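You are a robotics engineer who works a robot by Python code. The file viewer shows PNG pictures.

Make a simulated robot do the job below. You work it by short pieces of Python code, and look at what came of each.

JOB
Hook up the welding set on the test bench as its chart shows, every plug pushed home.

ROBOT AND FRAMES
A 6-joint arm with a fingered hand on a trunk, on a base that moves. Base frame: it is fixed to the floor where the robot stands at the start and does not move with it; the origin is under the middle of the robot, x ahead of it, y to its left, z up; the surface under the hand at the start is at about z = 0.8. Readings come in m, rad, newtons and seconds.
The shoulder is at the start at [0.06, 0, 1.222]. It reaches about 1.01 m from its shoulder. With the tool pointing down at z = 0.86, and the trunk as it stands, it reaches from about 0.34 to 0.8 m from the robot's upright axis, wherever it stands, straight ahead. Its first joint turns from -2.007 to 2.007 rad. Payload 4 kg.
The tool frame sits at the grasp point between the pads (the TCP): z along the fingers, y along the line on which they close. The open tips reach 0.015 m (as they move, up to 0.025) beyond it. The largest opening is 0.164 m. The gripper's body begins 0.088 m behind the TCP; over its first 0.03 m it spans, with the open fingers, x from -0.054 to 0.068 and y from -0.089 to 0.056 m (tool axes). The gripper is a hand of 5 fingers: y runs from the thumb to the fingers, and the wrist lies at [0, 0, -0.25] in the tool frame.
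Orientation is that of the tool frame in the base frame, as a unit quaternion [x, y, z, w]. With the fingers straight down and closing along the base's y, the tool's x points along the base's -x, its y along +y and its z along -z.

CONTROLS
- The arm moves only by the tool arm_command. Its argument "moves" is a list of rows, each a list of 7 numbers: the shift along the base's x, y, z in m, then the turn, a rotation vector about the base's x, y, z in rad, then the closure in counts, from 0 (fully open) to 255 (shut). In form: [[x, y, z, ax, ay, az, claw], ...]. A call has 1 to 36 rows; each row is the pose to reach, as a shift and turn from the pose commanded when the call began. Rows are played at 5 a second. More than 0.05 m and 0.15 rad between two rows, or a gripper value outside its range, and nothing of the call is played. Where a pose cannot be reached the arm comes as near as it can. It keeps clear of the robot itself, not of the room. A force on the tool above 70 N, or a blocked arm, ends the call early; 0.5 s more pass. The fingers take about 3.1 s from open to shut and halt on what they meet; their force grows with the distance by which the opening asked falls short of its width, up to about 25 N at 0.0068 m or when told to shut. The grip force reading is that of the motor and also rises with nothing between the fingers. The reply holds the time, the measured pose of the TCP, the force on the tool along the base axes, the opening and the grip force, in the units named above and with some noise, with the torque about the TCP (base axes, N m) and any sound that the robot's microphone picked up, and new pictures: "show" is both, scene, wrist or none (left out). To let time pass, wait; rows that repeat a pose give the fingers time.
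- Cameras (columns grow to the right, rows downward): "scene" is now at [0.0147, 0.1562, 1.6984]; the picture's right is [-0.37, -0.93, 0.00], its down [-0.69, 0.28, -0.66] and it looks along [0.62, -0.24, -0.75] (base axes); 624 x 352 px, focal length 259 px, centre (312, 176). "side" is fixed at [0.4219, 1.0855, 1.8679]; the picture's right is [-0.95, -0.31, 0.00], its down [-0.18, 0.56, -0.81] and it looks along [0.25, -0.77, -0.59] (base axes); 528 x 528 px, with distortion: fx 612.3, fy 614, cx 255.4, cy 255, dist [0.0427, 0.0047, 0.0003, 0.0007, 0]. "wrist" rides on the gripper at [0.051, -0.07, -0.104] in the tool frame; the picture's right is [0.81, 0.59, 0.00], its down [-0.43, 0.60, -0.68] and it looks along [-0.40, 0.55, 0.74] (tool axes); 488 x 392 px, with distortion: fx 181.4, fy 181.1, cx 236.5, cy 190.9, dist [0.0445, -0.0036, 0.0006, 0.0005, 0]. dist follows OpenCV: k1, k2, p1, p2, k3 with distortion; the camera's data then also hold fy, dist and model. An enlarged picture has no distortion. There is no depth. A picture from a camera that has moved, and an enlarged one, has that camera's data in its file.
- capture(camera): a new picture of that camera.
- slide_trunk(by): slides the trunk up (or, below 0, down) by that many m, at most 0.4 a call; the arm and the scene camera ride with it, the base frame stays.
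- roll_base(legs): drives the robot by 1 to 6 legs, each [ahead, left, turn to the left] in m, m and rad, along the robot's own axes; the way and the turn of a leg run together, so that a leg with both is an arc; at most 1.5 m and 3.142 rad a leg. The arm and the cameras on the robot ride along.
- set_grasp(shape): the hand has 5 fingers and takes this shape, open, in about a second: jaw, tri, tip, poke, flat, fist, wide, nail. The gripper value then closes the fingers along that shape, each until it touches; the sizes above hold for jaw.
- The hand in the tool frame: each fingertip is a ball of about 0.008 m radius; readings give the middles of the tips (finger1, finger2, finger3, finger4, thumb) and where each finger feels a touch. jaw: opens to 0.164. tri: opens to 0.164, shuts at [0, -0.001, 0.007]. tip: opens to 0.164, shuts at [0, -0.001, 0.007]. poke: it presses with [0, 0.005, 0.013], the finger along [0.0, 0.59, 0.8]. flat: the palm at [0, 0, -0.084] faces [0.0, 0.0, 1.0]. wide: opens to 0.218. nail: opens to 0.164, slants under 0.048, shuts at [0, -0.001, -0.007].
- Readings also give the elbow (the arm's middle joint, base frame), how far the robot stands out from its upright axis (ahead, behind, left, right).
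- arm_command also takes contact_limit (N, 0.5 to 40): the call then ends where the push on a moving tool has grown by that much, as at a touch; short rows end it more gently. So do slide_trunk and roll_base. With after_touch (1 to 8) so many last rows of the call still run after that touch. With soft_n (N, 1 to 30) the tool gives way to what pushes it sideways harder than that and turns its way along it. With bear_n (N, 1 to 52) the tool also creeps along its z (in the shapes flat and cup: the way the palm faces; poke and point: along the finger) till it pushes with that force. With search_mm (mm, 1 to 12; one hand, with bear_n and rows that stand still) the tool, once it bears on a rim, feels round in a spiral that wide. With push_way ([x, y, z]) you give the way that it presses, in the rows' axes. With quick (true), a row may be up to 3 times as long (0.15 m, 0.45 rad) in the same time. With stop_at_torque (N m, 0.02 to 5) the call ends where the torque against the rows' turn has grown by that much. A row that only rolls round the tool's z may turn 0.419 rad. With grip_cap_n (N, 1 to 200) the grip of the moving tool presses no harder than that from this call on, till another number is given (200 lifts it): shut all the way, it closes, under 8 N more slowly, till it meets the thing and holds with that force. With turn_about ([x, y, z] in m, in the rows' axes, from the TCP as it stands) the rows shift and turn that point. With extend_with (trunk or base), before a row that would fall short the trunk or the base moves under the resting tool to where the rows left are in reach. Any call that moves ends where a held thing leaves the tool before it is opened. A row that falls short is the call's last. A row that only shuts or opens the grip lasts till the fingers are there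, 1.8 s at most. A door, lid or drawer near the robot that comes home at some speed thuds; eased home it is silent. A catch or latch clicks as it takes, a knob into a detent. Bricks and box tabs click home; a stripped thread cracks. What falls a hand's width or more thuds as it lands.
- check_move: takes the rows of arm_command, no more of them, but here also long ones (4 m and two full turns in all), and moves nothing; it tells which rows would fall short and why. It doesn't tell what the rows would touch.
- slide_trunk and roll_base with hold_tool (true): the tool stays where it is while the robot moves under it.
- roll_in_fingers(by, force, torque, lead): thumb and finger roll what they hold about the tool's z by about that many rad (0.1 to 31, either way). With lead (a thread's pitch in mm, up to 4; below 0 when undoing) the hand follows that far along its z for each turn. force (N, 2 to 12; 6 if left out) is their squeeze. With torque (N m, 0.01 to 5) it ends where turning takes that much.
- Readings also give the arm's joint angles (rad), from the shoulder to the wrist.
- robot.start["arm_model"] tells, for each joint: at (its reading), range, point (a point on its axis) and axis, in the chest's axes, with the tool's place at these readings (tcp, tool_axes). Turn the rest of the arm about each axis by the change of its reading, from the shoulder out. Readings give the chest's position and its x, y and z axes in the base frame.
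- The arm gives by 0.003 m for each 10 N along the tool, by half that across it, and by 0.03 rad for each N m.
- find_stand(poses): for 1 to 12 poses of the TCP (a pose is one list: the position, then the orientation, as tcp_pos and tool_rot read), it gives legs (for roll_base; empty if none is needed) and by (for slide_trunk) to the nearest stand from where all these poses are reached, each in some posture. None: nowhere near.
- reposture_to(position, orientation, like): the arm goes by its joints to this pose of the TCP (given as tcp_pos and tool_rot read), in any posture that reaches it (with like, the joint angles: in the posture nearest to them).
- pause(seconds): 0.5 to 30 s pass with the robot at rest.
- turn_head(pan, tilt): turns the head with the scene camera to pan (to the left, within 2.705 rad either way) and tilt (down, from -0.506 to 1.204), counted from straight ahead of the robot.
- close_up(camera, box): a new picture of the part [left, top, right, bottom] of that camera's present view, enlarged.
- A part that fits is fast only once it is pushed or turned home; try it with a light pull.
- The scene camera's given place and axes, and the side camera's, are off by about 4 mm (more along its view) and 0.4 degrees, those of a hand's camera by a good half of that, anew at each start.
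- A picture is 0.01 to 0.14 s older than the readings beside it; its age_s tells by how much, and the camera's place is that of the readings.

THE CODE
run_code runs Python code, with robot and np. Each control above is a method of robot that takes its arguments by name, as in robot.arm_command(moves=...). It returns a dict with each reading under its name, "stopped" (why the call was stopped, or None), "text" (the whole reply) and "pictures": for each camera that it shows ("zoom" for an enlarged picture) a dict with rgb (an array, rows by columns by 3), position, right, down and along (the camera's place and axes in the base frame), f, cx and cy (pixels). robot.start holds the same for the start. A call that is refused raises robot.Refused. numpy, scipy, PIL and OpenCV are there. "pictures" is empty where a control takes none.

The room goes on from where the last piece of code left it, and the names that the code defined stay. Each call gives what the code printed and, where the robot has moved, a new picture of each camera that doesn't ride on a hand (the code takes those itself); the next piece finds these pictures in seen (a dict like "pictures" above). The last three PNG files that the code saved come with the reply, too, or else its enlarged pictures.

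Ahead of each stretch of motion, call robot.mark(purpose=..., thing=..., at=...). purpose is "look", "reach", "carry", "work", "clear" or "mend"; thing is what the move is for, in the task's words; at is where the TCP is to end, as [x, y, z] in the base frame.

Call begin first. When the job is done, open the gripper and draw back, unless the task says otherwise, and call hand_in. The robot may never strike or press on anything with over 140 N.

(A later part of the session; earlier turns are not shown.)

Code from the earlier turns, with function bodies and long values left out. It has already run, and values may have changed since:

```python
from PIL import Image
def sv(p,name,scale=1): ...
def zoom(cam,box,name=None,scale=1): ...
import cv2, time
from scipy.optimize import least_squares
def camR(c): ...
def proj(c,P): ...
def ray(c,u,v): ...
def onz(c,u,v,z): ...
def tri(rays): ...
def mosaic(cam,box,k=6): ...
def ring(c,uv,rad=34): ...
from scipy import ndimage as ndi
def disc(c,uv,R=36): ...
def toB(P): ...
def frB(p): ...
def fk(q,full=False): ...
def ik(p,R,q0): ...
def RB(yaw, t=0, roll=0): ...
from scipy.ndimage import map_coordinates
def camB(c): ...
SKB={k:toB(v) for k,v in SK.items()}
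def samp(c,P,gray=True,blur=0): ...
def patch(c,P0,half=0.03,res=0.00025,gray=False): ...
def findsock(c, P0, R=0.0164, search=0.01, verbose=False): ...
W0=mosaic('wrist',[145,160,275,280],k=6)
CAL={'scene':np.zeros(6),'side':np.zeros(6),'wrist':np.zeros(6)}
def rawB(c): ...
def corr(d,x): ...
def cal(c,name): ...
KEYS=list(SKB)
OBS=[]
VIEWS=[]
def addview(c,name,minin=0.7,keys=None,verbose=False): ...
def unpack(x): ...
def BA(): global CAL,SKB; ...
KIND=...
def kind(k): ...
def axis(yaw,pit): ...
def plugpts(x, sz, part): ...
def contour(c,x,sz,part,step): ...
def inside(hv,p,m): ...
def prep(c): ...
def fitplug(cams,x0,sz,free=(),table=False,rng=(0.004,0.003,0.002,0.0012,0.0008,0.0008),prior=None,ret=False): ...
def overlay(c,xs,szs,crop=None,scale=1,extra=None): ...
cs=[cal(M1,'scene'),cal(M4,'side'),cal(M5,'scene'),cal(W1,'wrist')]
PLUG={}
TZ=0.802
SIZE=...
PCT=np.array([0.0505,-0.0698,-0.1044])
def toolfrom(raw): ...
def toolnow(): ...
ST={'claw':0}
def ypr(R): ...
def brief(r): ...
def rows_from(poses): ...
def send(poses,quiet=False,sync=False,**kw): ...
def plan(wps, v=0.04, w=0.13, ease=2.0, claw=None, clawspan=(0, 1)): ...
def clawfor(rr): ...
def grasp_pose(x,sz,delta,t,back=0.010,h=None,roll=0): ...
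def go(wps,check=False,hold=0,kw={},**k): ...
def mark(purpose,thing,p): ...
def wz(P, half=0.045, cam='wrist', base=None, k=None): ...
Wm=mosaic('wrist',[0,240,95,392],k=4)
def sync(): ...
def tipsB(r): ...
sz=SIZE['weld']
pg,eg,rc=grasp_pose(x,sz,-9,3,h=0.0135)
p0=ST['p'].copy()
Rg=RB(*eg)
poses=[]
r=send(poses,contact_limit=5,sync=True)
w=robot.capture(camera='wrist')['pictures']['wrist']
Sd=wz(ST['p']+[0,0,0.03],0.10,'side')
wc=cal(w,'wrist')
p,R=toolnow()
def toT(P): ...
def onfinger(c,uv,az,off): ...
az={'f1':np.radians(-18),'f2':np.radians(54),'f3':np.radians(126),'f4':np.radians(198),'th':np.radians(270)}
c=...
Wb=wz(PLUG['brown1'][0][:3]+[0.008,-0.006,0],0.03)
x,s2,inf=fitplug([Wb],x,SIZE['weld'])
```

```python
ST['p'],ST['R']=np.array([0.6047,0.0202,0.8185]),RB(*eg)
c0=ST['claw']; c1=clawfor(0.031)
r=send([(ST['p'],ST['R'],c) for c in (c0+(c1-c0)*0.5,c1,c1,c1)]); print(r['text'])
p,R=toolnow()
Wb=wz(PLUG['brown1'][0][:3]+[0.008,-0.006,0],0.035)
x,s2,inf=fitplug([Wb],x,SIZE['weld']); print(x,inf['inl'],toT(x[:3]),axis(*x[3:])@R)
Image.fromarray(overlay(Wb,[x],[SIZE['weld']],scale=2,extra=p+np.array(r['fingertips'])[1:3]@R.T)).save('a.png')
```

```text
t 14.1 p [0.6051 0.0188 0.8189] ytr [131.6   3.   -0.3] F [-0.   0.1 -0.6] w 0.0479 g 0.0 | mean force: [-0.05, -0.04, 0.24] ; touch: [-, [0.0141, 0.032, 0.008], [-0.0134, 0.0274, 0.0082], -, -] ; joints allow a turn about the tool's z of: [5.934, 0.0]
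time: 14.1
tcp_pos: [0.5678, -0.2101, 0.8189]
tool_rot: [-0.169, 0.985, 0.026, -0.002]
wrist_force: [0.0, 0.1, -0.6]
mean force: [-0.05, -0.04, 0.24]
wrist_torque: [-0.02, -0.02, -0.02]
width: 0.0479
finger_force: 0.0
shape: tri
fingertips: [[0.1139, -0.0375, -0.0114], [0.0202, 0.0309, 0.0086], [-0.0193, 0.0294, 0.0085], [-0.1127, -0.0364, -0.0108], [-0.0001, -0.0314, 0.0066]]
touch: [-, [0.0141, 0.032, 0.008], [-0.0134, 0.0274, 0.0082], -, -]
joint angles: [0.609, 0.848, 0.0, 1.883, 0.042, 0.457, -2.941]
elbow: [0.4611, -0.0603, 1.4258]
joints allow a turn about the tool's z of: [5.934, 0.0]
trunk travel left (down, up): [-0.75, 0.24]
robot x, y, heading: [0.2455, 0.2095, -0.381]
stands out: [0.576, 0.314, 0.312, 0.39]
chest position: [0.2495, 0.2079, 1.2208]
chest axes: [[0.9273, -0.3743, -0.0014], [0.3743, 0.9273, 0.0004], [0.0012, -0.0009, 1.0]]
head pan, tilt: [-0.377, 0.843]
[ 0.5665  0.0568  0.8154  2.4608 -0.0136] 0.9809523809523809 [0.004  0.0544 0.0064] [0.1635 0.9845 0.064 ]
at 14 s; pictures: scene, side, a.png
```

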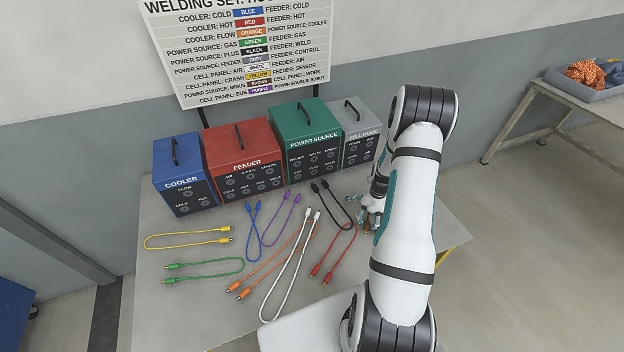

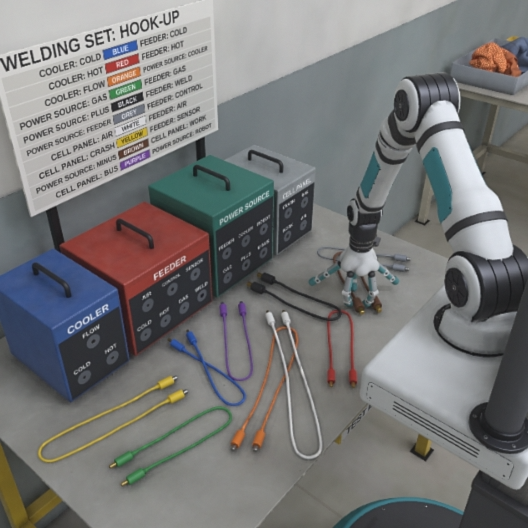

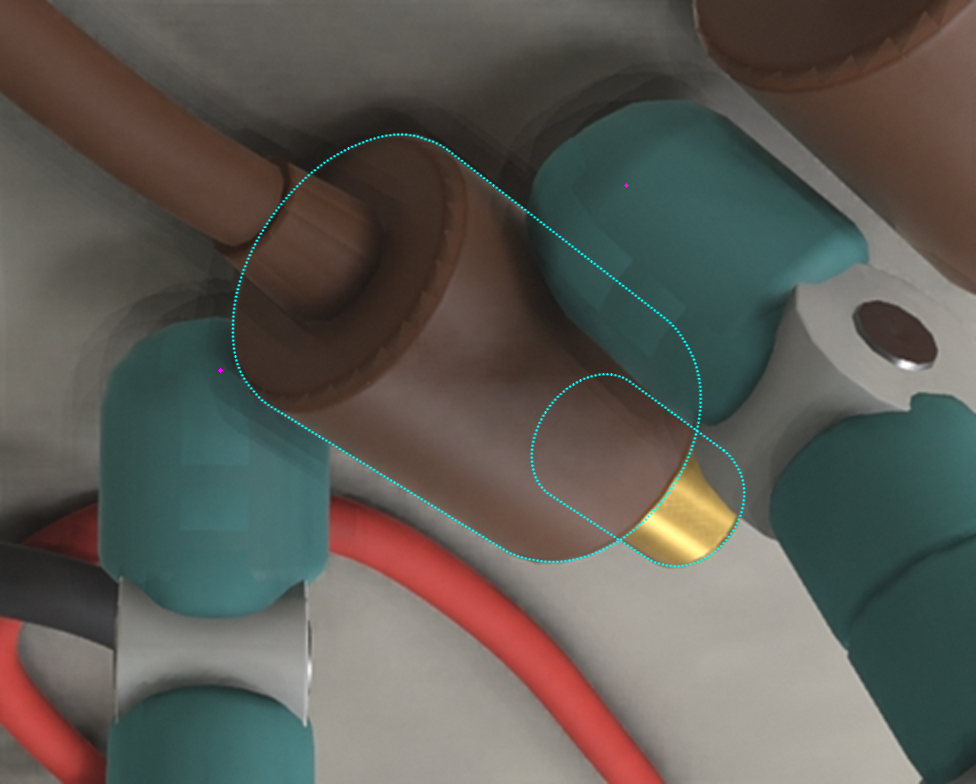

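```python
mark('carry','brown lead, first plug to CELL PANEL: WORK',[0.83,-0.038,0.864])
c1=clawfor(0.028); p0=ST['p'].copy()
r=send([(p0,ST['R'],c1),(p0,ST['R'],c1)]+[(p0+[0,0,h],ST['R'],c1) for h in(0.003,0.009,0.017,0.027,0.037,0.044,0.047)]); print(r['fingertips'])
def fromT(pt,at):
    a=R@at; return np.r_[p+R@pt,np.arctan2(a[1],a[0]),np.arcsin(a[2])]
HP,HA=toT(x[:3]),axis(*x[3:])@R
p,R=toolnow(); x=fromT(HP,HA)
Wb=wz(x[:3]-axis(*x[3:])*0.01,0.035)
x,s2,inf=fitplug([Wb],x,SIZE['weld']); print(x,inf['inl'],toT(x[:3]),axis(*x[3:])@R)
Sd=wz(x[:3]+[0,0,0.02],0.06,'side')
x2,s2,inf=fitplug([Sd],x,SIZE['weld']); print(x2,inf['inl'],toT(x2[:3]),axis(*x2[3:])@R)
Image.fromarray(overlay(Wb,[x],[SIZE['weld']],scale=1.5,extra=p+np.array(r['fingertips'])[1:3]@R.T)).save('a.png')
Image.fromarray(overlay(Sd,[x],[SIZE['weld']],scale=1.5,extra=p+np.array(r['fingertips'])[1:3]@R.T)).save('b.png')
```

```text
t 16.8 p [0.6056 0.0181 0.8659] ytr [131.6   3.   -0.3] F [ 0.2 -0.4 -1.4] w 0.0414 g 0.1 | touch: [-, [0.0132, 0.0231, 0.0058], [-0.0133, 0.0214, 0.0068], -, -] ; joints allow a turn about the tool's z of: [5.934, 0.0]
[[0.1139, -0.0375, -0.0114], [0.0193, 0.0236, 0.0074], [-0.019, 0.0228, 0.007], [-0.1127, -0.0364, -0.0108], [-0.0003, -0.0268, 0.0058]]
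[0.5702 0.0524 0.8659 2.4546 0.082 ] 0.9615384615384616 [0.0029 0.0484 0.0039] [ 0.1571  0.9871 -0.0325]
[0.5685 0.0588 0.8694 2.4595 0.0972] 0.9344262295081968 [-0.0001  0.0545  0.0007] [ 0.1616  0.9857 -0.0478]
at 17 s; pictures: scene, side, a.png, b.png
```

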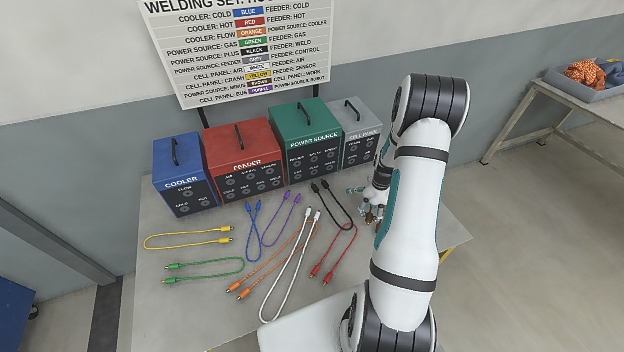

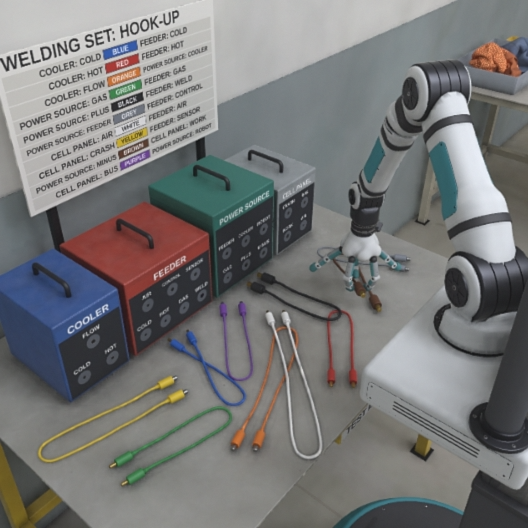

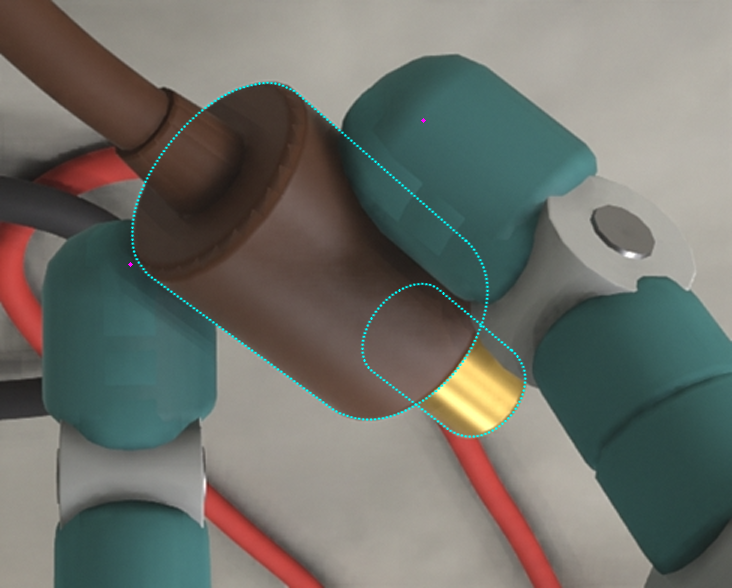

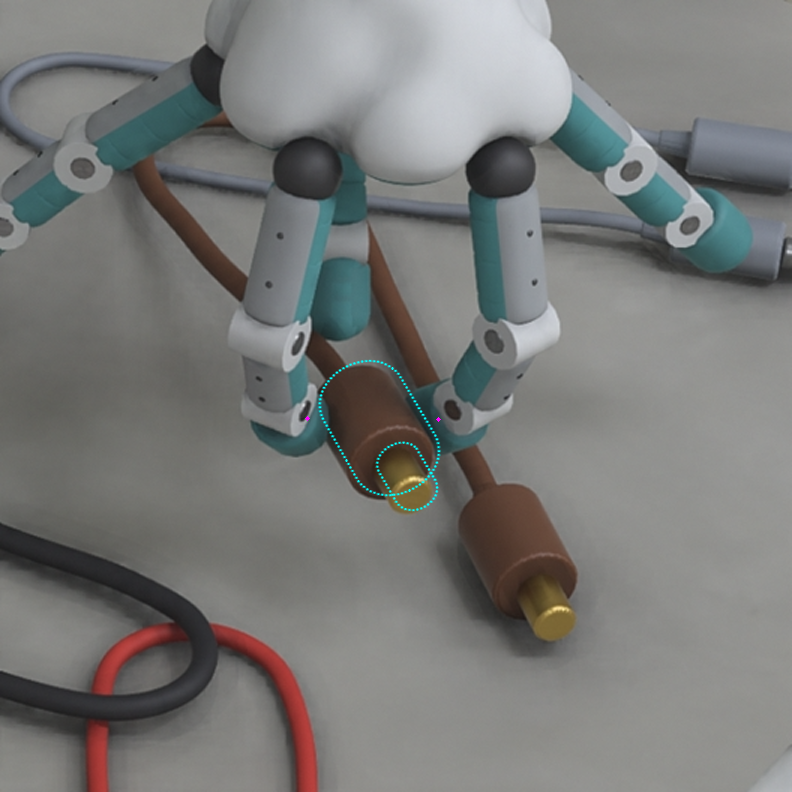

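```python
UNITS=[(0.566,0.736,1.030),(0.284,0.552,1.030),(0.031,0.266,1.069),(-0.158,0.004,1.030)]
def handpts(rr,tips=None):
    pts=[]
    for f,a in az.items():
        e=np.array([np.cos(a),np.sin(a),0]); ez=np.array([0,0,1.])
        if f in('f1','f4'): J=[(0.045,-0.089),(0.080,-0.054),(0.103,-0.028),(0.119,-0.011)]
        else: J=[(0.045,-0.089),(0.0655+(rr-0.040)*0.55,-0.043),(0.055+(rr-0.040)*0.8,-0.011),(rr,0.007)]
        J=[e*a_+ez*b_ for a_,b_ in J]
        for i in range(3):
            for s in np.linspace(0,1,5): pts.append(np.r_[J[i]*(1-s)+J[i+1]*s,0.0095 if i<2 else 0.0085])
    for a in np.linspace(0,2*np.pi,20,endpoint=False):
        for z,r_ in((-0.094,0.046),(-0.115,0.046),(-0.2,0.045),(-0.26,0.045)): pts.append([r_*np.cos(a),r_*np.sin(a),z,0.01])
    pts.append([0.053,-0.073,-0.115,0.022])
    return np.array(pts)
PLUGGED={}
def clearance(p,R,rr,skip=None):
    H=handpts(rr); P=p+H[:,:3]@R.T; out={'table':(P[:,2]-H[:,3]-TZ).min()}
    d=[]
    for l0,l1,zt in UNITS:
        q=np.stack([0.8835-P[:,0],np.maximum(l0-P[:,1],P[:,1]-l1),P[:,2]-zt],1)
        d.append((np.linalg.norm(np.maximum(q,0),axis=1)+np.minimum(q.max(1),0)-H[:,3]).min())
    out['unit']=min(d); d=[1]
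    for k,rb in PLUGGED.items():
        if k==skip: continue
        S=SKB[k]; rad=np.hypot(P[:,1]-S[1],P[:,2]-S[2])
        for L_,r_ in((0.0345,rb),(0.055,0.005)):
            d.append((np.hypot(np.maximum(rad-r_,0),np.maximum(S[0]-L_-P[:,0],0))-H[:,3]).min())
    out['plugs']=min(d); return out
def rof(c): return 0.008+0.082*(1-c/255)
def pathclear(poses,skip=None):
    cl=[clearance(p,R,rof(c),skip) for p,R,c in poses]; return {k:(round(min(c[k] for c in cl)*1000,1),int(np.argmin([c[k] for c in cl]))) for k in cl[0]}
def pose_for(HP,HA,face,yaw=0,pit=0,roll=0):
    # tool pose that puts the plug's front face at 'face' with its axis along (yaw,pit), the hand rolled by roll
    a=axis(np.radians(yaw),np.radians(pit))
    s=least_squares(lambda e:RB(e[0],e[1],roll)@HA-a,[yaw,0.]); e=(s.x[0],s.x[1],roll)
    return face-RB(*e)@HP,e
HP,HA=toT(x[:3]),axis(*x[3:])@R
S=SKB['L.WORK']; sz=SIZE['weld']
pp,ee=pose_for(HP,HA,S-[sz[3]+0.015,0,0]); print(pp,ee)
wps=[(np.array([0.68,-0.005,0.878]),(65,1,0)),(pp+[-0.03,0,0.004],(ee[0]+6,ee[1],0)),(pp,ee)]
poses,_=plan(wps,v=0.03); print(len(poses),pathclear(poses))
r=go(wps,v=0.03,hold=1,check=True); print(r['fingertips'])
p,R=toolnow(); x=fromT(HP,HA)
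Wb=wz(x[:3]+axis(*x[3:])*0.005,0.04)
x,s2,inf=fitplug([Wb],x,sz,rng=(0.008,0.005,0.003,0.002,0.0012,0.0008,0.0008)); print(x,inf['inl'],toT(x[:3]),axis(*x[3:])@R)
o=findsock(Wb,S,R=0.017); print(o,S)
Sd=wz(x[:3]+[0,0,0.03],0.08,'side')
Image.fromarray(overlay(Wb,[x],[sz],scale=1.5,extra=np.array([S]))).save('a.png')
Image.fromarray(overlay(Sd,[x],[sz],scale=1.5)).save('b.png')
```

```text
[ 0.8035 -0.0334  0.862 ] (np.float64(-9.03620137164906), np.float64(-1.8865249577840746), 0)
22 {'table': (np.float64(43.7), 21), 'unit': (np.float64(16.6), 21), 'plugs': (1000, 0)}
t 21.9 p [ 0.8027 -0.0341  0.8617] ytr [-8.6 -2.  -0. ] F [ 0.1 -0.8 -0.7] w 0.0404 g 0.1 | touch: [-, [0.0134, 0.0226, 0.0059], [-0.0134, 0.0233, 0.0074], -, -] ; joints allow a turn about the tool's z of: [3.316, -2.618]
[[0.1139, -0.0375, -0.0114], [0.0174, 0.022, 0.007], [-0.018, 0.0232, 0.0071], [-0.1127, -0.0364, -0.0108], [0.0003, -0.0286, 0.0056]]
[ 0.8528 -0.0384  0.8571  0.0245  0.0424] 0.8981481481481481 [0.0032 0.049  0.003 ] [ 0.1741  0.9816 -0.0781]
(array([ 0.8834, -0.0399,  0.8575]), np.float64(0.1111111111111111), np.float64(0.01803451853266196)) [ 0.8834 -0.038   0.8565]
at 22 s; pictures: scene, side, a.png, b.png
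```

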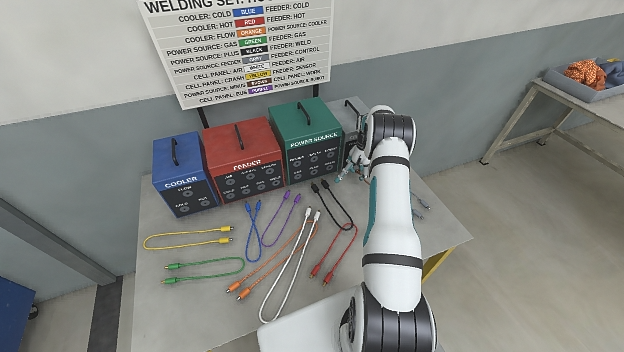

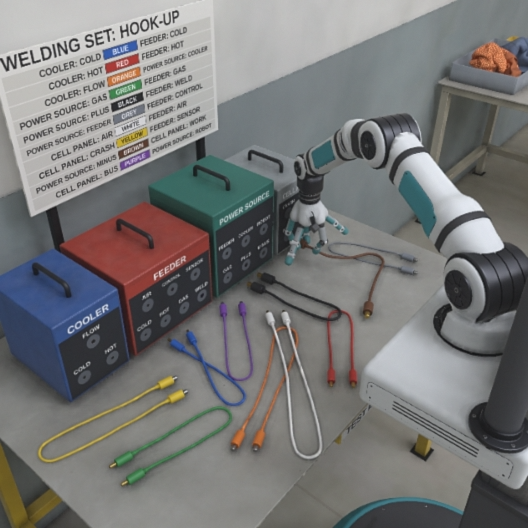

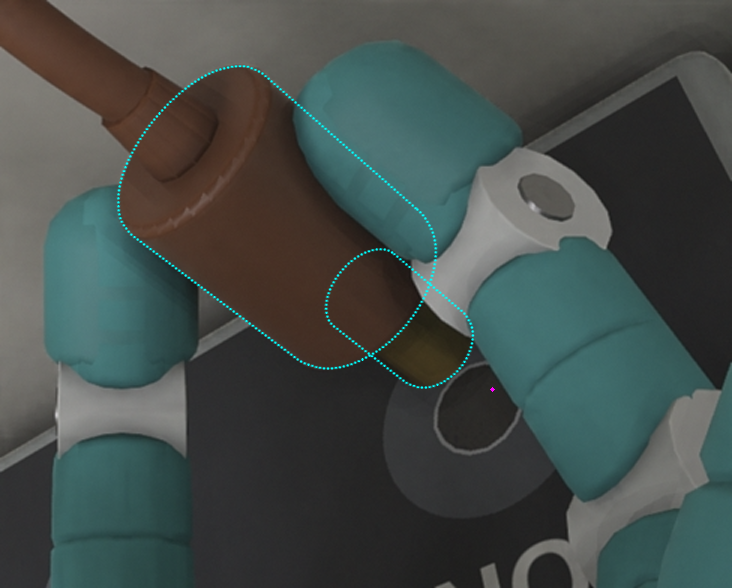

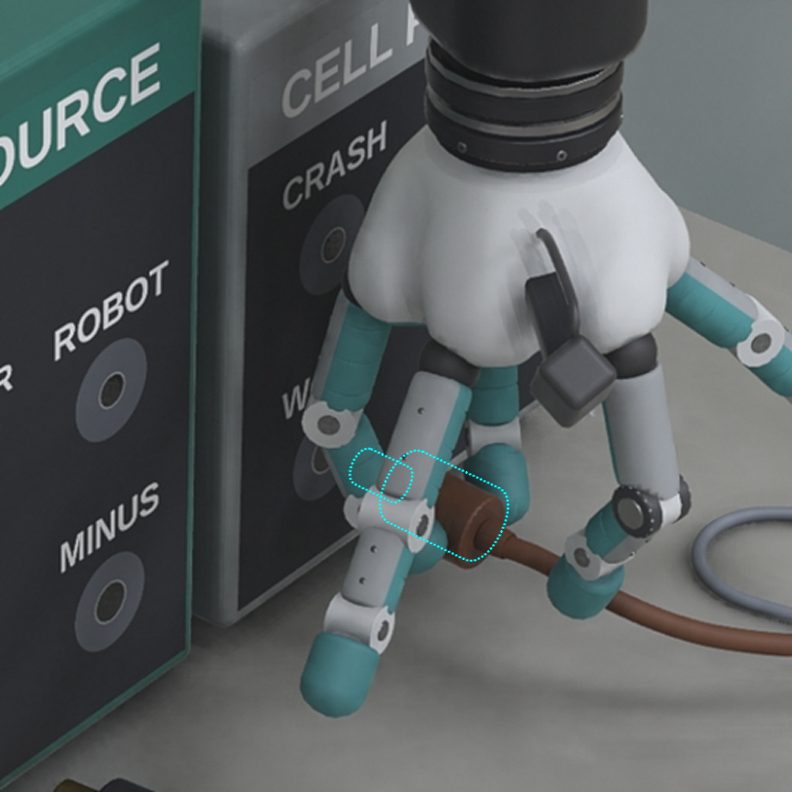

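```python
HOLE={}
CHART={'blue':('C.COLD','F.COLD'),'red':('C.HOT','F.HOT'),'orange':('C.FLOW','P.COOLER'),'green':('P.GAS','F.GAS'),'black':('P.PLUS','F.WELD'),'grey':('P.FEEDER','F.CONTROL'),'white':('L.AIR','F.AIR'),'yellow':('L.CRASH','F.SENSOR'),'brown':('P.MINUS','L.WORK'),'purple':('L.BUS','P.ROBOT')}
SKIND={s:KIND[c] for c,ss in CHART.items() for s in ss}
# radial profile of each socket kind from the clean wrist mosaic
cw=cal(W0,'wrist')
for k in('P.PLUS','P.GAS','P.COOLER'):
    C=findsock(cw,SKB[k],R=0.017)[0]; a=np.linspace(0,2*np.pi,90,endpoint=False); rs=np.arange(0,0.02,0.0001)
    pr=samp(cw,C+np.stack([np.zeros((90,len(rs))),np.outer(np.cos(a),rs),np.outer(np.sin(a),rs)],-1)).mean(0); i=pr[:100].argmax(); HOLE[SKIND[k]]=rs[i]; print(k,rs[i],np.round(pr[::10]))
def fitsock(c,k,search=0.006,P0=None,show=None):
    P0=SKB[k] if P0 is None else P0; res=0.0002; half=0.017+search+0.003; rh=HOLE[SKIND[k]]
    im=patch(c,P0,half,res); ok=~np.isnan(im[...,0])
    if ok.mean()<0.3: return None
    im=cv2.GaussianBlur(np.nan_to_num(im).astype(np.float32),(0,0),1.2); g=im.mean(2)
    sat=np.maximum(np.abs(im[...,0]-im[...,1]),np.abs(im[...,2]-im[...,1]-0.08*g))/(g+10)
    neutral=ok&(sat<0.13); 
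    if neutral.sum()<500: return None
    base=np.percentile(g[neutral],30); bright=ndi.binary_opening(g>base*2.3,iterations=4)
    good=ndi.binary_erosion(ok&~bright&~ndi.binary_opening(sat>=0.13,iterations=2),iterations=5,border_value=1)
    lg=np.log(g+8); gx=cv2.Sobel(cv2.GaussianBlur(lg,(0,0),1.5),cv2.CV_32F,1,0)/8; gy=cv2.Sobel(cv2.GaussianBlur(lg,(0,0),1.5),cv2.CV_32F,0,1)/8
    m=np.hypot(gx,gy); w=good/(m+0.012); n=int(0.017/res)+6; yy,xx=np.mgrid[-n:n+1,-n:n+1]; rr=np.hypot(xx,yy)+1e-6
    G=lambda r0,s=2: np.exp(-0.5*((rr-r0/res)/s)**2)
    kk=G(0.017)+1.0*(G(rh+0.0005,1.5)-G(rh-0.0005,1.5))
    sc=cv2.filter2D((gx*w).astype(np.float32),-1,(-xx/rr*kk).astype(np.float32))+cv2.filter2D((gy*w).astype(np.float32),-1,(-yy/rr*kk).astype(np.float32))
    c0=g.shape[0]//2; s=int(search/res); sub=sc[c0-s:c0+s+1,c0-s:c0+s+1]; iy,ix=np.unravel_index(sub.argmax(),sub.shape); cx,cy=c0+ix-s,c0+iy-s
    a=np.linspace(0,2*np.pi,90,endpoint=False); dr=np.arange(-6,6.01,0.25)
    for it in range(2):
        rows=[]
        for r0,typ in((0.01705/res,0),(rh/res,1)):
            X=cx+np.outer(np.cos(a),r0+dr); Y=cy+np.outer(np.sin(a),r0+dr); pr=map_coordinates(lg,[Y,X],order=1,mode='nearest'); gd=map_coordinates(good.astype(float),[Y,X],order=0).min(1)>0.5
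            if typ==0: sco=-ndi.gaussian_filter1d(pr,4,axis=1,order=1,mode='nearest')
            else: sco=-ndi.gaussian_filter1d(pr,5,axis=1,order=2,mode='nearest')
            j=sco.argmax(1); st=sco.max(1)
            if gd.sum()<3: continue
            v=gd&(j>2)&(j<len(dr)-3)&(st>0.4*np.median(st[gd]))
            rows+=[(np.cos(a[i]),np.sin(a[i]),typ,dr[j[i]]) for i in np.where(v)[0]]
        if len(rows)<20: return None
        A=np.array(rows); f=lambda y:A[:,3]-A[:,0]*y[0]-A[:,1]*y[1]-A[:,2]*y[2]
        so=least_squares(lambda y:np.r_[f(y),y[2]*1.0],[0,0,0.],loss='cauchy',f_scale=0.7); cx+=so.x[0]; cy+=so.x[1]
    inl=(np.abs(f(so.x))<1.3).sum()/180
    if show:
        v=np.clip(im*2.2,0,255).astype(np.uint8); v[~good]//=2; v=cv2.resize(v,None,fx=2,fy=2)
        for r0 in(0.017,rh): cv2.circle(v,(int(cx*2+.5),int(cy*2+.5)),int(r0/res*2),(255,0,255),1)
        Image.fromarray(v).save(show)
    return np.array([P0[0],P0[1]-(cx-c0)*res,P0[2]-(cy-c0)*res]),inl
print(fitsock(Wb,'L.WORK',show='b.png'))
w=robot.capture(camera='wrist')['pictures']['wrist']; sv(w,'a.png',1.5)
wr=cal(w,'wrist')
for k in KEYS:
    u=proj(wr,SKB[k])[0]
    if (SKB[k]-wr['position'])@camR(wr)[2]>0.03 and 0<u[0]<488 and 0<u[1]<392:
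        zc=wz(SKB[k],0.025,base=w); o=fitsock(zc,k); print(k,np.round(u),None if o is None else (np.round((o[0]-SKB[k])*1000,2),round(o[1],2)))
```

```text
P.PLUS 0.0074 [ 37.  37.  36.  36.  37.  36.  48. 107. 104.  91.  91.  91.  91.  91.  91.  91.  91.  74.  52.  51.]
P.GAS 0.0046 [ 45.  45.  43.  51.  96. 108.  91.  90.  90.  90.  90.  90.  90.  90.  90.  90.  90.  74.  52.  50.]
P.COOLER 0.0059 [ 48.  49.  49.  49.  49.  70. 122.  92.  91.  91.  91.  91.  91.  91.  91.  91.  92.  76.  51.  52.]
(array([ 0.8834, -0.0407,  0.8581]), np.float64(0.45))
P.GAS [306. 165.] None
P.MINUS [438. 157.] (array([ 0.  , -3.91,  1.61]), np.float64(0.4))
L.CRASH [320. 330.] (array([0.  , 4.56, 6.29]), np.float64(0.12))
L.BUS [232. 345.] (array([0.  , 3.89, 6.04]), np.float64(0.16))
L.WORK [292. 226.] (array([ 0.  , -2.71,  1.5 ]), np.float64(0.44))
L.AIR [235. 254.] None
at 22 s; pictures: b.png, a.png
```

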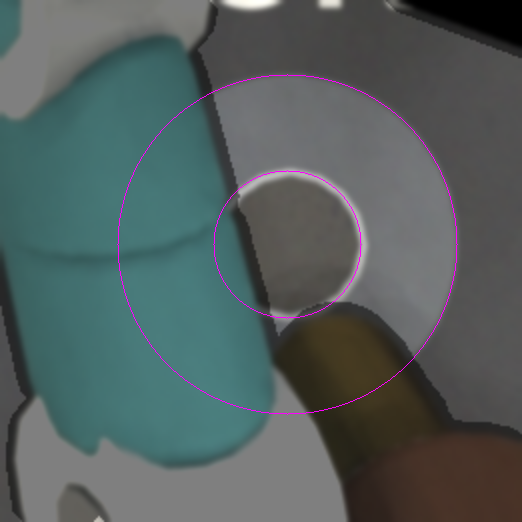

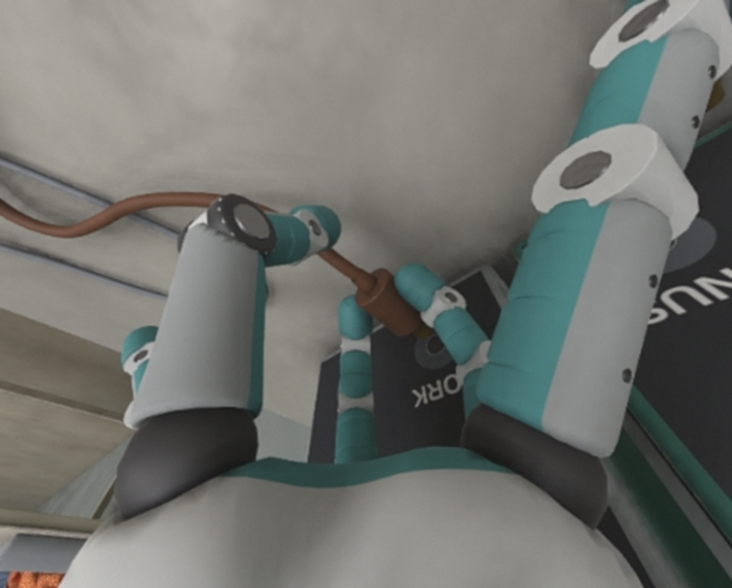

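```python
from scipy.sparse import lil_matrix
LM={}; POBS=[]   # landmarks, (view,key,uv,sigma m)
def newview(c):
    VIEWS.append((c['name'],c['raw'])); return len(VIEWS)-1
def mid(x,sz): return x[:3]-axis(*x[3:])*sz[1]/2
def addplug(v,c,key,x,sz,sig=0.0002,**kw):
    x1,_,inf=fitplug([c],x,sz,rng=(0.002,0.0012,0.0008),prior=np.array([.001,.001,.001,.02,.02]),**kw)
    if inf['inl']>0.85: POBS.append((v,key,proj(c,mid(x1,sz))[0],sig)); LM.setdefault(key,mid(x,sz))
for c in cs:
    v=newview(c)
    for k,(xx,_) in PLUG.items():
        if k.startswith('grey'): continue
        u=proj(c,xx[:3])[0]
        if 40<u[0]<c['rgb'].shape[1]-40 and 40<u[1]<c['rgb'].shape[0]-40:
            try: addplug(v,c,k,xx,SIZE[kind(k)])
            except Exception as e: pass
# the same stand as the socket views: share their pose errors
alias={len(VIEWS)-4:0,len(VIEWS)-3:1,len(VIEWS)-2:2,len(VIEWS)-1:3}
c=cal(Wm,'wrist'); v=newview(c); alias[v]=4
for k,d in(('brown1',[0.82,-1.07,0.78]),('brown2',[0.93,-0.82,0.95])): POBS.append((v,k,proj(c,mid(PLUG[k][0],SIZE['weld'])+np.array(d)/1000)[0],0.0002))
v=newview(Wb); o=fitsock(Wb,'L.WORK'); OBS.append((v,'L.WORK',proj(Wb,o[0])[0])); POBS.append((v,'h1',proj(Wb,mid(x,sz))[0],0.0002)); LM['h1']=mid(x,sz)
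zc=wz(SKB['P.MINUS'],0.025,base=w); o=fitsock(zc,'P.MINUS'); OBS.append((v,'P.MINUS',proj(Wb,o[0])[0]))
DOBS=[(v,'h1',np.linalg.norm(mid(x,sz)-Wb['position']),0.001)]
def teal(c):
    im=c['rgb'].astype(np.float32); m=(im[...,1]>im[...,0]*1.25)&(im[...,2]>im[...,0]*1.2)&(np.abs(im[...,1]-im[...,2])<0.17*im[...,1]); return ndi.binary_opening(m,iterations=2)
Sd2=wz(x[:3]-[0.02,0,0],0.03,'side')
xs_,_,inf=fitplug([Sd2],x+[0,-0.001,-0.0015,0,0],sz,prior=np.array([.002,.002,.002,.01,.01]),rng=(0.002,0.0015,0.001,0.0008)); print(xs_-x,inf['inl'])
Image.fromarray(overlay(Sd2,[xs_],[sz],scale=3,crop=260)).save('a.png')
def BA():
    global SKB,CAL,TZ
    lk=list(LM); nv_=len(VIEWS); own=[v for v in range(nv_) if v not in alias]; vi={v:own.index(alias.get(v,v)) for v in range(nv_)}
    ob={v:[(o[1],o[2],0.00012) for o in OBS if o[0]==v]+[(o[1],o[2],o[3]) for o in POBS if o[0]==v] for v in range(nv_)}
    def un(x):
        cl,P,_=unpack(x[:42]); P2=dict(P); P2.update({k:x[43+3*i:46+3*i] for i,k in enumerate(lk)}); return cl,P,P2,x[43+3*len(lk):].reshape(-1,6)
    def f(x):
        cl,_,P,dv=un(x); res=[]; E={}
        for v,(nm,c) in enumerate(VIEWS):
            e=corr(corr(c,cl[nm]),dv[vi[v]]); E[v]=e
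            if ob[v]:
                Pk=np.array([P[o[0]] for o in ob[v]]); d=np.linalg.norm(Pk-e['position'],axis=1)/np.array([o[2] for o in ob[v]])
                res.append(((proj(e,Pk)-np.array([o[1] for o in ob[v]]))*d[:,None]/e['f']).ravel())
            sg={'wrist':(0.0003,0.001),'scene':(0.0004,0.0005),'side':(1e-5,1e-5)}[nm]
            if v in own: res.append(dv[vi[v]]/np.r_[[sg[0]]*3,[sg[1]]*3])
        res.append([(np.linalg.norm(P[k]-E[v]['position'])-d)/sg for v,k,d,sg in DOBS])
        res.append([(P[k][2]-SIZE[kind(k)][0]-x[42])/0.0003 for k in lk if k in PLUG and k!='blue1'])
        res+= [cl['scene']/np.r_[.003,.003,.006,[.005]*3],cl['side']/np.r_[.003,.003,.006,[.005]*3],cl['wrist']/np.r_[.0017,.0017,.003,[.003]*3]]
        return np.concatenate(res)
    x0=np.r_[CAL['scene'],CAL['side'],CAL['wrist'],0.883,0,0.856,0.936,[SKB[k][1] for k in KEYS],TZ,np.concatenate([LM[k] for k in lk]),np.zeros(6*len(own))]
    s=least_squares(f,x0,x_scale=0.001,loss='soft_l1',f_scale=2,max_nfev=15); cl,P,P2,dv=un(s.x)
    sd=np.sqrt(np.diag(np.linalg.inv(s.jac.T@s.jac)))
    CAL={k:v.copy() for k,v in cl.items()}; SKB=P; TZ=s.x[42]
    for k in lk: LM[k]=P2[k].copy()
    for k in cl: print(k,np.round(cl[k][:3]*1000,2),np.round(np.degrees(cl[k][3:]),3))
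    print('plane',s.x[18:22],'tz',TZ,'sd',sd[18:23],'wrist sd',sd[12:18],'rms',np.sqrt(np.mean(s.fun**2)),'max',np.abs(s.fun).max())
    print('dv',np.round(np.abs(dv).max(0)*1000,2))
    return s
```

```text
[ 0.0003  0.0012 -0.0024 -0.0029  0.0066] 0.8734177215189873
at 22 s; pictures: a.png
```

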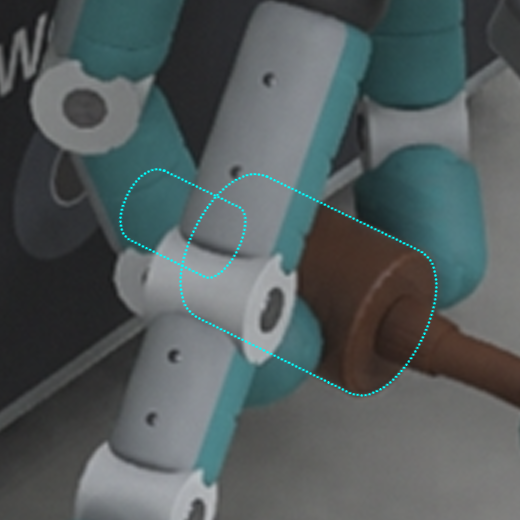

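```python
v2=newview(Sd2); POBS.append((v2,'h1',proj(Sd2,mid(xs_,sz))[0],0.0003))
s=BA()
def recal(c):
    d=dict(c['raw']); d['rgb']=c['rgb']; e=corr(d,CAL[c['name']]); e['raw']=c['raw']; e['name']=c['name']; return e
Wb=recal(Wb); Sd2=recal(Sd2)
x,s2,inf=fitplug([Wb],x,sz); print('wrist',x,inf['inl'],inf['sd'],toT(x[:3]),axis(*x[3:])@R)
xb,s2,inf=fitplug([Wb,Sd2],x,sz); print('both',xb,inf['inl'],inf['sd'])
print(fitsock(Wb,'L.WORK'),SKB['L.WORK'],'tip',x[:3]+axis(*x[3:])*sz[3])
print(p,ST['p'],ypr(R),ypr(ST['R']))
```

```text
scene [-0.19  2.19  0.86] [-0.274 -0.098  0.15 ]
side [-0.23 -1.32 -1.95] [-0.043  0.047 -0.097]
wrist [-0.26 -0.25 -1.16] [-0.085  0.159  0.138]
plane [0.8841 0.0012 0.8564 0.9364] tz 0.8020984343369951 sd [0.0008 0.0014 0.0018 0.0018 0.001 ] wrist sd [0.0005 0.0012 0.0013 0.0008 0.0014 0.0012] rms 1.6440048981239777 max 23.30078947245046
dv [0.71 0.79 0.63 0.23 0.43 0.5 ]
wrist [ 0.8529 -0.0376  0.8574  0.0249  0.0418] 0.8981481481481481 [0.0001 0.0001 0.0001 0.0027 0.0042] [0.0039 0.0491 0.0027] [ 0.1745  0.9816 -0.0775]
both [ 0.8565 -0.0405  0.8531  0.1289  0.1792] 0.7650273224043715 [0.0001 0.0001 0.0001 0.0044 0.0051]
(array([ 0.8837, -0.0401,  0.8582]), np.float64(0.4444444444444444)) [ 0.8837 -0.0383  0.8564] tip [ 0.8696 -0.0372  0.8581]
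[ 0.804  -0.0342  0.8619] [ 0.8035 -0.0334  0.862 ] [-8.6393 -2.0593 -0.1364] [-9.0362 -1.8865  0.    ]
at 22 s; pictures: none, as the robot has not moved
```

```python
def report(thr=0.0004):
    for v,(nm,c) in enumerate(VIEWS):
        e=corr(c,CAL[nm]); out=[]
        for o in [o for o in OBS+POBS if o[0]==v]:
            P=SKB[o[1]] if o[1] in SKB else LM[o[1]]; d=np.linalg.norm(P-e['position']); rr=(proj(e,P)[0]-o[2])*d/e['f']*1000
            out.append((o[1],rr))
        a=np.array([o[1] for o in out]); print(v,nm,len(out),'mean',np.round(a.mean(0),2),'sd',np.round(a.std(0),2),[(k,np.round(rr,1).tolist()) for k,rr in out if np.linalg.norm(rr-a.mean(0))>thr*1000 or len(out)<4])
report()
print(np.linalg.norm(LM['h1']-Wb['position']),DOBS)
```

```text
0 scene 20 mean [ 0.02 -0.18] sd [0.06 0.03] []
1 side 20 mean [-0.02  0.12] sd [0.03 0.03] []
2 scene 20 mean [0.02 0.16] sd [0.05 0.08] []
3 wrist 13 mean [-0.93 -0.16] sd [0.07 0.08] []
4 wrist 3 mean [1.09 1.37] sd [0.15 0.05] [('F.SENSOR', [1.3, 1.4]), ('F.WELD', [0.9, 1.4]), ('P.GAS', [1.0, 1.3])]
5 scene 18 mean [-0.05 -0.15] sd [0.1  0.07] []
6 side 18 mean [0.03 0.08] sd [0.08 0.05] []
7 scene 18 mean [0.04 0.26] sd [0.05 0.06] []
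8 wrist 17 mean [-0.96  0.  ] sd [0.14 0.11] []
9 wrist 2 mean [-0.13  0.56] sd [0.12 0.02] [('brown1', [-0.0, 0.5]), ('brown2', [-0.2, 0.6])]
10 wrist 3 mean [ 1.33 -2.25] sd [1.39 1.61] [('L.WORK', [1.2, -2.4]), ('P.MINUS', [3.1, -4.2]), ('h1', [-0.3, -0.2])]
11 side 1 mean [ 0.88 -2.03] sd [0. 0.] [('h1', [0.9, -2.0])]
0.1585312496405498 [(10, 'h1', np.float64(0.15808720070055426), 0.001)]
at 22 s; pictures: none, as the robot has not moved
```

```python
import inspect
def BA(wsig=(0.0015,0.002)):
    global SKB,CAL,TZ,DV
    lk=list(LM); nv_=len(VIEWS); own=[v for v in range(nv_) if v not in alias]; vi={v:own.index(alias.get(v,v)) for v in range(nv_)}
    ob={v:[(o[1],o[2],0.00012) for o in OBS if o[0]==v]+[(o[1],o[2],o[3]) for o in POBS if o[0]==v] for v in range(nv_)}
    def un(x):
        cl,P,_=unpack(x[:42]); P2=dict(P); P2.update({k:x[43+3*i:46+3*i] for i,k in enumerate(lk)}); return cl,P,P2,x[43+3*len(lk):].reshape(-1,6)
    def f(x):
        cl,_,P,dv=un(x); res=[]; E={}
        for v,(nm,c) in enumerate(VIEWS):
            e=corr(corr(c,cl[nm]),dv[vi[v]]); E[v]=e
            if ob[v]:
                Pk=np.array([P[o[0]] for o in ob[v]]); d=np.linalg.norm(Pk-e['position'],axis=1)/np.array([o[2] for o in ob[v]])
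                res.append(((proj(e,Pk)-np.array([o[1] for o in ob[v]]))*d[:,None]/e['f']).ravel())
            sg={'wrist':wsig,'scene':(0.0008,0.001),'side':(1e-5,1e-5)}[nm]
            if v in own: res.append(dv[vi[v]]/np.r_[[sg[0]]*3,[sg[1]]*3])
        res.append([(np.linalg.norm(P[k]-E[v]['position'])-d)/sg for v,k,d,sg in DOBS])
        res.append([(P[k][2]-SIZE[kind(k)][0]-x[42])/0.0003 for k in lk if k in PLUG and k!='blue1'])
        res+= [cl['scene']/np.r_[.003,.003,.006,[.005]*3],cl['side']/np.r_[.003,.003,.006,[.005]*3],cl['wrist']/np.r_[.0017,.0017,.003,[.003]*3]]
        return np.concatenate(res)
    x0=np.r_[CAL['scene'],CAL['side'],CAL['wrist'],0.883,0,0.856,0.936,[SKB[k][1] for k in KEYS],TZ,np.concatenate([LM[k] for k in lk]),np.zeros(6*len(own))]
    s=least_squares(f,x0,x_scale=0.001,max_nfev=15); cl,P,P2,dv=un(s.x)
    sd=np.sqrt(np.diag(np.linalg.inv(s.jac.T@s.jac)))
    CAL={k:v.copy() for k,v in cl.items()}; SKB=P; TZ=s.x[42]; DV={v:dv[vi[v]] for v in range(nv_)}
    for k in lk: LM[k]=P2[k].copy()
    for k in cl: print(k,np.round(cl[k][:3]*1000,2),np.round(np.degrees(cl[k][3:]),3))
    print('plane',s.x[18:22],'tz',TZ,'sd',sd[18:23],'wrist sd',sd[12:18],'rms',np.sqrt(np.mean(s.fun**2)),'max',np.abs(s.fun).max())
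    for v in own: Rc=camR(VIEWS[v][1]); print(v,VIEWS[v][0],np.round(Rc.T@DV[v][:3]*1000,2),np.round(np.degrees(-Rc.T@DV[v][3:]),3))
    return s
s=BA()
Wb=recal(Wb); Sd2=recal(Sd2); Wc=corr(Wb,DV[10])
x,s2,inf=fitplug([Wb],x,sz); HP,HA=toT(x[:3]),axis(*x[3:])@R; print('in hand',HP,HA)
xc,s2,inf=fitplug([Wc],np.r_[x[:3]+Wc['position']-Wb['position'],x[3:]],sz); print('true',xc,inf['inl'],'tip',xc[:3]+axis(*xc[3:])*sz[3],SKB['L.WORK'],fitsock(Wc,'L.WORK'))
```

```text
scene [0.72 1.92 1.16] [-0.292 -0.119  0.115]
side [-0.67 -2.33 -0.62] [-0.043  0.002 -0.127]
wrist [-0.78 -0.92 -1.77] [-0.041  0.143  0.147]
plane [0.8843 0.0021 0.8569 0.9369] tz 0.8025035444822906 sd [0.0011 0.0016 0.0019 0.0019 0.002 ] wrist sd [0.0009 0.0013 0.0015 0.0013 0.0017 0.0015] rms 0.2792772512644037 max 1.4454018438688396
0 scene [-0.17  0.03  0.03] [-0.004 -0.005 -0.004]
1 side [ 0.  0. -0.] [ 0. -0.  0.]
2 scene [ 0.04 -0.11 -0.13] [-0.004 -0.005  0.005]
3 wrist [ 1.06 -0.51 -0.11] [-0.034  0.012 -0.058]
4 wrist [-0.33 -0.01  0.21] [ 0.037 -0.087  0.052]
10 wrist [-0.62  0.91 -0.23] [0.013 0.002 0.007]
11 side [-0. -0.  0.] [-0.  0. -0.]
in hand [0.004  0.0481 0.0026] [ 0.1753  0.9813 -0.0791]
true [ 0.8514 -0.0364  0.8573  0.0254  0.0426] 0.8981481481481481 tip [ 0.868 -0.036  0.858] [ 0.8836 -0.0396  0.8569] (array([ 0.8836, -0.0397,  0.8571]), np.float64(0.4666666666666667))
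at 22 s; pictures: none, as the robot has not moved
```

```python
OFF=xc[:3]-x[:3]; print(OFF)
HELD=dict(HP=HP,HA=HA,sz=sz,dq=0.026,k='L.WORK')
def wmask(c):
    m=teal(c); return ndi.binary_dilation(m,iterations=4)
def measure(save=None,rng=(0.003,0.002,0.0012,0.0008,0.0008),sock=True,prior=np.array([.004,.004,.004,.1,.1])):
    global p,R
    w=robot.capture(camera='wrist')['pictures']['wrist']; p,R=toolfrom(rawB(w)); sz=HELD['sz']
    x=fromT(HELD['HP'],HELD['HA']); c=wz(x[:3]+axis(*x[3:])*0.002,0.036,base=w); c['mask']=wmask(c)
    x,_,inf=fitplug([c],x,sz,rng=rng,prior=prior); HELD['HP'],HELD['HA']=toT(x[:3]),axis(*x[3:])@R
    HELD['x']=np.r_[x[:3]+OFF,x[3:]]; HELD['c']=c; HELD['w']=w; S=SKB[HELD['k']]; tip=HELD['x'][:3]+axis(*x[3:])*sz[3]
    s='hand %s %s | inl %.2f n %d | tip-S %s yaw/pit %s'%(np.round(HELD['HP']*1000,1),np.round(HELD['HA'],3),inf['inl'],inf['n'],np.round((tip-S)*1000,1),np.round(np.degrees(x[3:]),1))
    if sock:
        o=fitsock(c,HELD['k'],P0=S-OFF,search=0.004)
        if o is not None: s+=' | sock res %s %.2f'%(np.round((o[0]+OFF-S)[1:]*1000,1),o[1])
    print(s)
    if save:
        a=np.linspace(0,2*np.pi,16,endpoint=False); ex=S-OFF+np.stack([0*a,np.cos(a),np.sin(a)],1)*HOLE[SKIND[HELD['k']]]
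        c2=dict(c); c2['rgb']=(255*(c['rgb']/255.)**0.7).astype(np.uint8)
        Image.fromarray(overlay(c2,[x],[sz],scale=1.3,extra=ex)).save(save)
    return HELD['x']
def Qtool(): return HELD['HP']-HELD['HA']*HELD['dq']
def cmderr():
    x=HELD['x']; return x[:3]-axis(*x[3:])*HELD['dq']-(ST['p']+ST['R']@Qtool())
def poseQ(Q,e,err): Rr=RB(*e); return Q-err-Rr@Qtool(),Rr
def tipline(gap,e):
    # Q such that the pin's tip is on the socket's axis, gap before the panel
    a=RB(*e)@HELD['HA']; return SKB[HELD['k']]-[gap,0,0]-a*(HELD['dq']+HELD['sz'][3])
measure()
err=cmderr(); e=(-10.1,1.0,0); print(err,RB(*e)@HELD['HA'])
pp,Rr=poseQ(tipline(0.003,e),e,err); print(pp,clearance(pp+OFF,Rr,0.029))
mark('work','brown lead, first plug into CELL PANEL: WORK',[0.835,-0.034,0.862])
r=go([(pp,e)],v=0.006,ease=1,hold=1)
measure('a.png')
```

```text
[-0.0006  0.001  -0.0002]
hand [ 4.1 48.   2.6] [ 0.173  0.982 -0.074] | inl 0.96 n 73 | tip-S [-15.6   3.6   1. ] yaw/pit [1.3 2.2] | sock res [-0.1  0.1] 0.47
[-0.0002  0.0003 -0.0004] [ 0.9959 -0.002   0.091 ]
[ 0.8161 -0.0354  0.8576] {'table': np.float64(0.03882378068646253), 'unit': np.float64(0.005800160008494879), 'plugs': 1}
t 23.4 p [ 0.816  -0.036   0.8583] ytr [-9.9  0.6 -0.2] F [-0.6 -0.8  0.3] w 0.0405 g 0.1 | touch: [-, [0.0134, 0.0244, 0.0074], [-0.0134, 0.0223, 0.0073], -, -] ; joints allow a turn about the tool's z of: [3.316, -2.618]
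hand [ 3.2 48.2  2.7] [ 0.134  0.988 -0.071] | inl 0.97 n 78 | tip-S [-2.7 -0.6  1. ] yaw/pit [-2.2  4.6] | sock res [0.4 0.7] 0.31
at 23 s; pictures: scene, side, a.png
```

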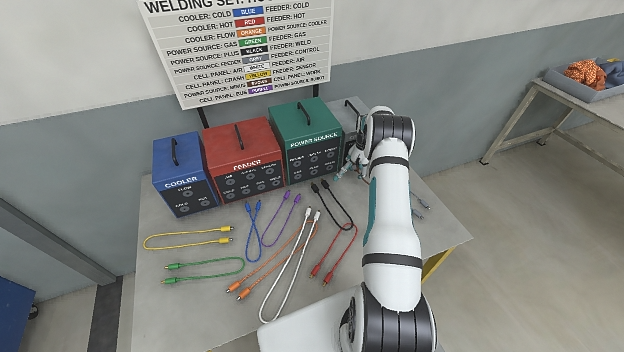

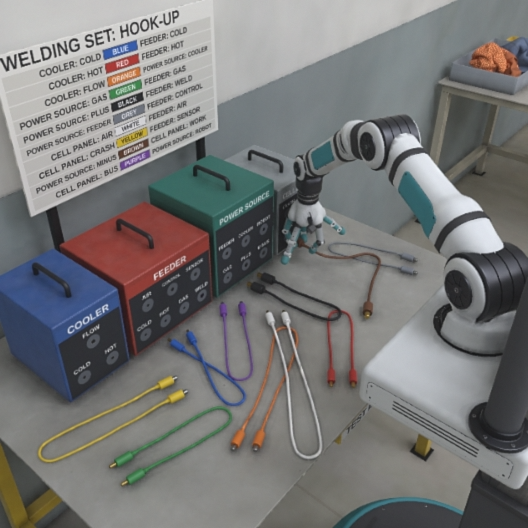

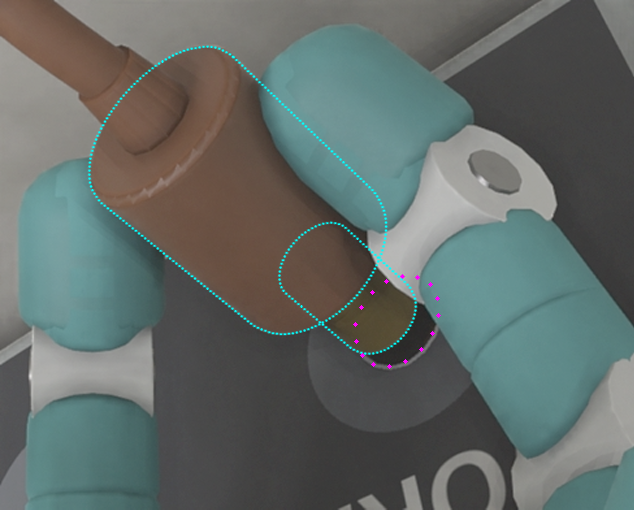

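```python
OFF=OFF-np.array([0,0.0003,0.0005]); measure(sock=False)
err=cmderr(); S=SKB['L.WORK']; L=HELD['dq']+sz[3]; c=ST['claw']
e0=(-8.5,1.0,0); poses=[]
Q0=tipline(0.0,e0); zlow=Q0[2]-S[2]; print(Q0,zlow)
for depth,t,f in [(-0.001,1,1),(0.001,1,1),(0.003,1.5,1),(0.005,3,0.8),(0.007,5,0.5),(0.009,7,0.2),(0.010,9,0),(0.011,10,0)]:
    Q=np.array([S[0]+depth-L,S[1]+(Q0[1]-S[1])*f,S[2]+zlow*f]); pp,Rr=poseQ(Q,(e0[0],t,0),err); poses.append((pp,Rr,c))
print(pathclear([(a+OFF,b,c) for a,b,c in poses]))
r=send(poses+[poses[-1]],contact_limit=6); print(r['fingertips'],r['wrist_torque'])
HELD['HA']=ST['R'].T@np.array([1,0,0.]) if not r['stopped'] else HELD['HA']; 
measure('a.png',rng=(0.005,0.003,0.002,0.0012,0.0008,0.0008))
Sd=wz(HELD['x'][:3]+[-0.02,0,0.03],0.07,'side'); sv(Sd,'b.png',1.3)
```

```text
hand [ 3.3 48.2  2.7] [ 0.134  0.989 -0.069] | inl 0.99 n 79 | tip-S [-2.7 -0.9  0.4] yaw/pit [-2.2  4.5]
[ 0.841  -0.039   0.8533] -0.003675177086772008
{'table': (np.float64(33.4), 7), 'unit': (np.float64(0.7), 5), 'plugs': (1000, 0)}
t 25.5 p [ 0.8259 -0.0371  0.8575] ytr [-8.1  6.  -0.1] F [-2.1  0.3 -1.8] w 0.0391 g 0.0 | touch: [-, [0.0128, 0.0236, 0.0071], [-0.0136, 0.0215, 0.0072], -, -] ; joints allow a turn about the tool's z of: [3.316, -2.618] ; stopped in row 8: the force on the tool changed by as much as was asked; the commanded pose now lies on the row's line, as far along as the tool got
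[[0.1139, -0.0375, -0.0114], [0.017, 0.0222, 0.007], [-0.018, 0.0217, 0.0072], [-0.1127, -0.0364, -0.0108], [0.0, -0.0278, 0.007]] [0.01, 0.08, 0.05]
hand [ 1.4 48.3  7.5] [0.089 0.993 0.084] | inl 0.89 n 62 | tip-S [ 6.6 -4.3 -3.6] yaw/pit [-3.   1.1] | sock res [-1.  -0.5] 0.17
at 25 s; pictures: scene, side, a.png, b.png
```

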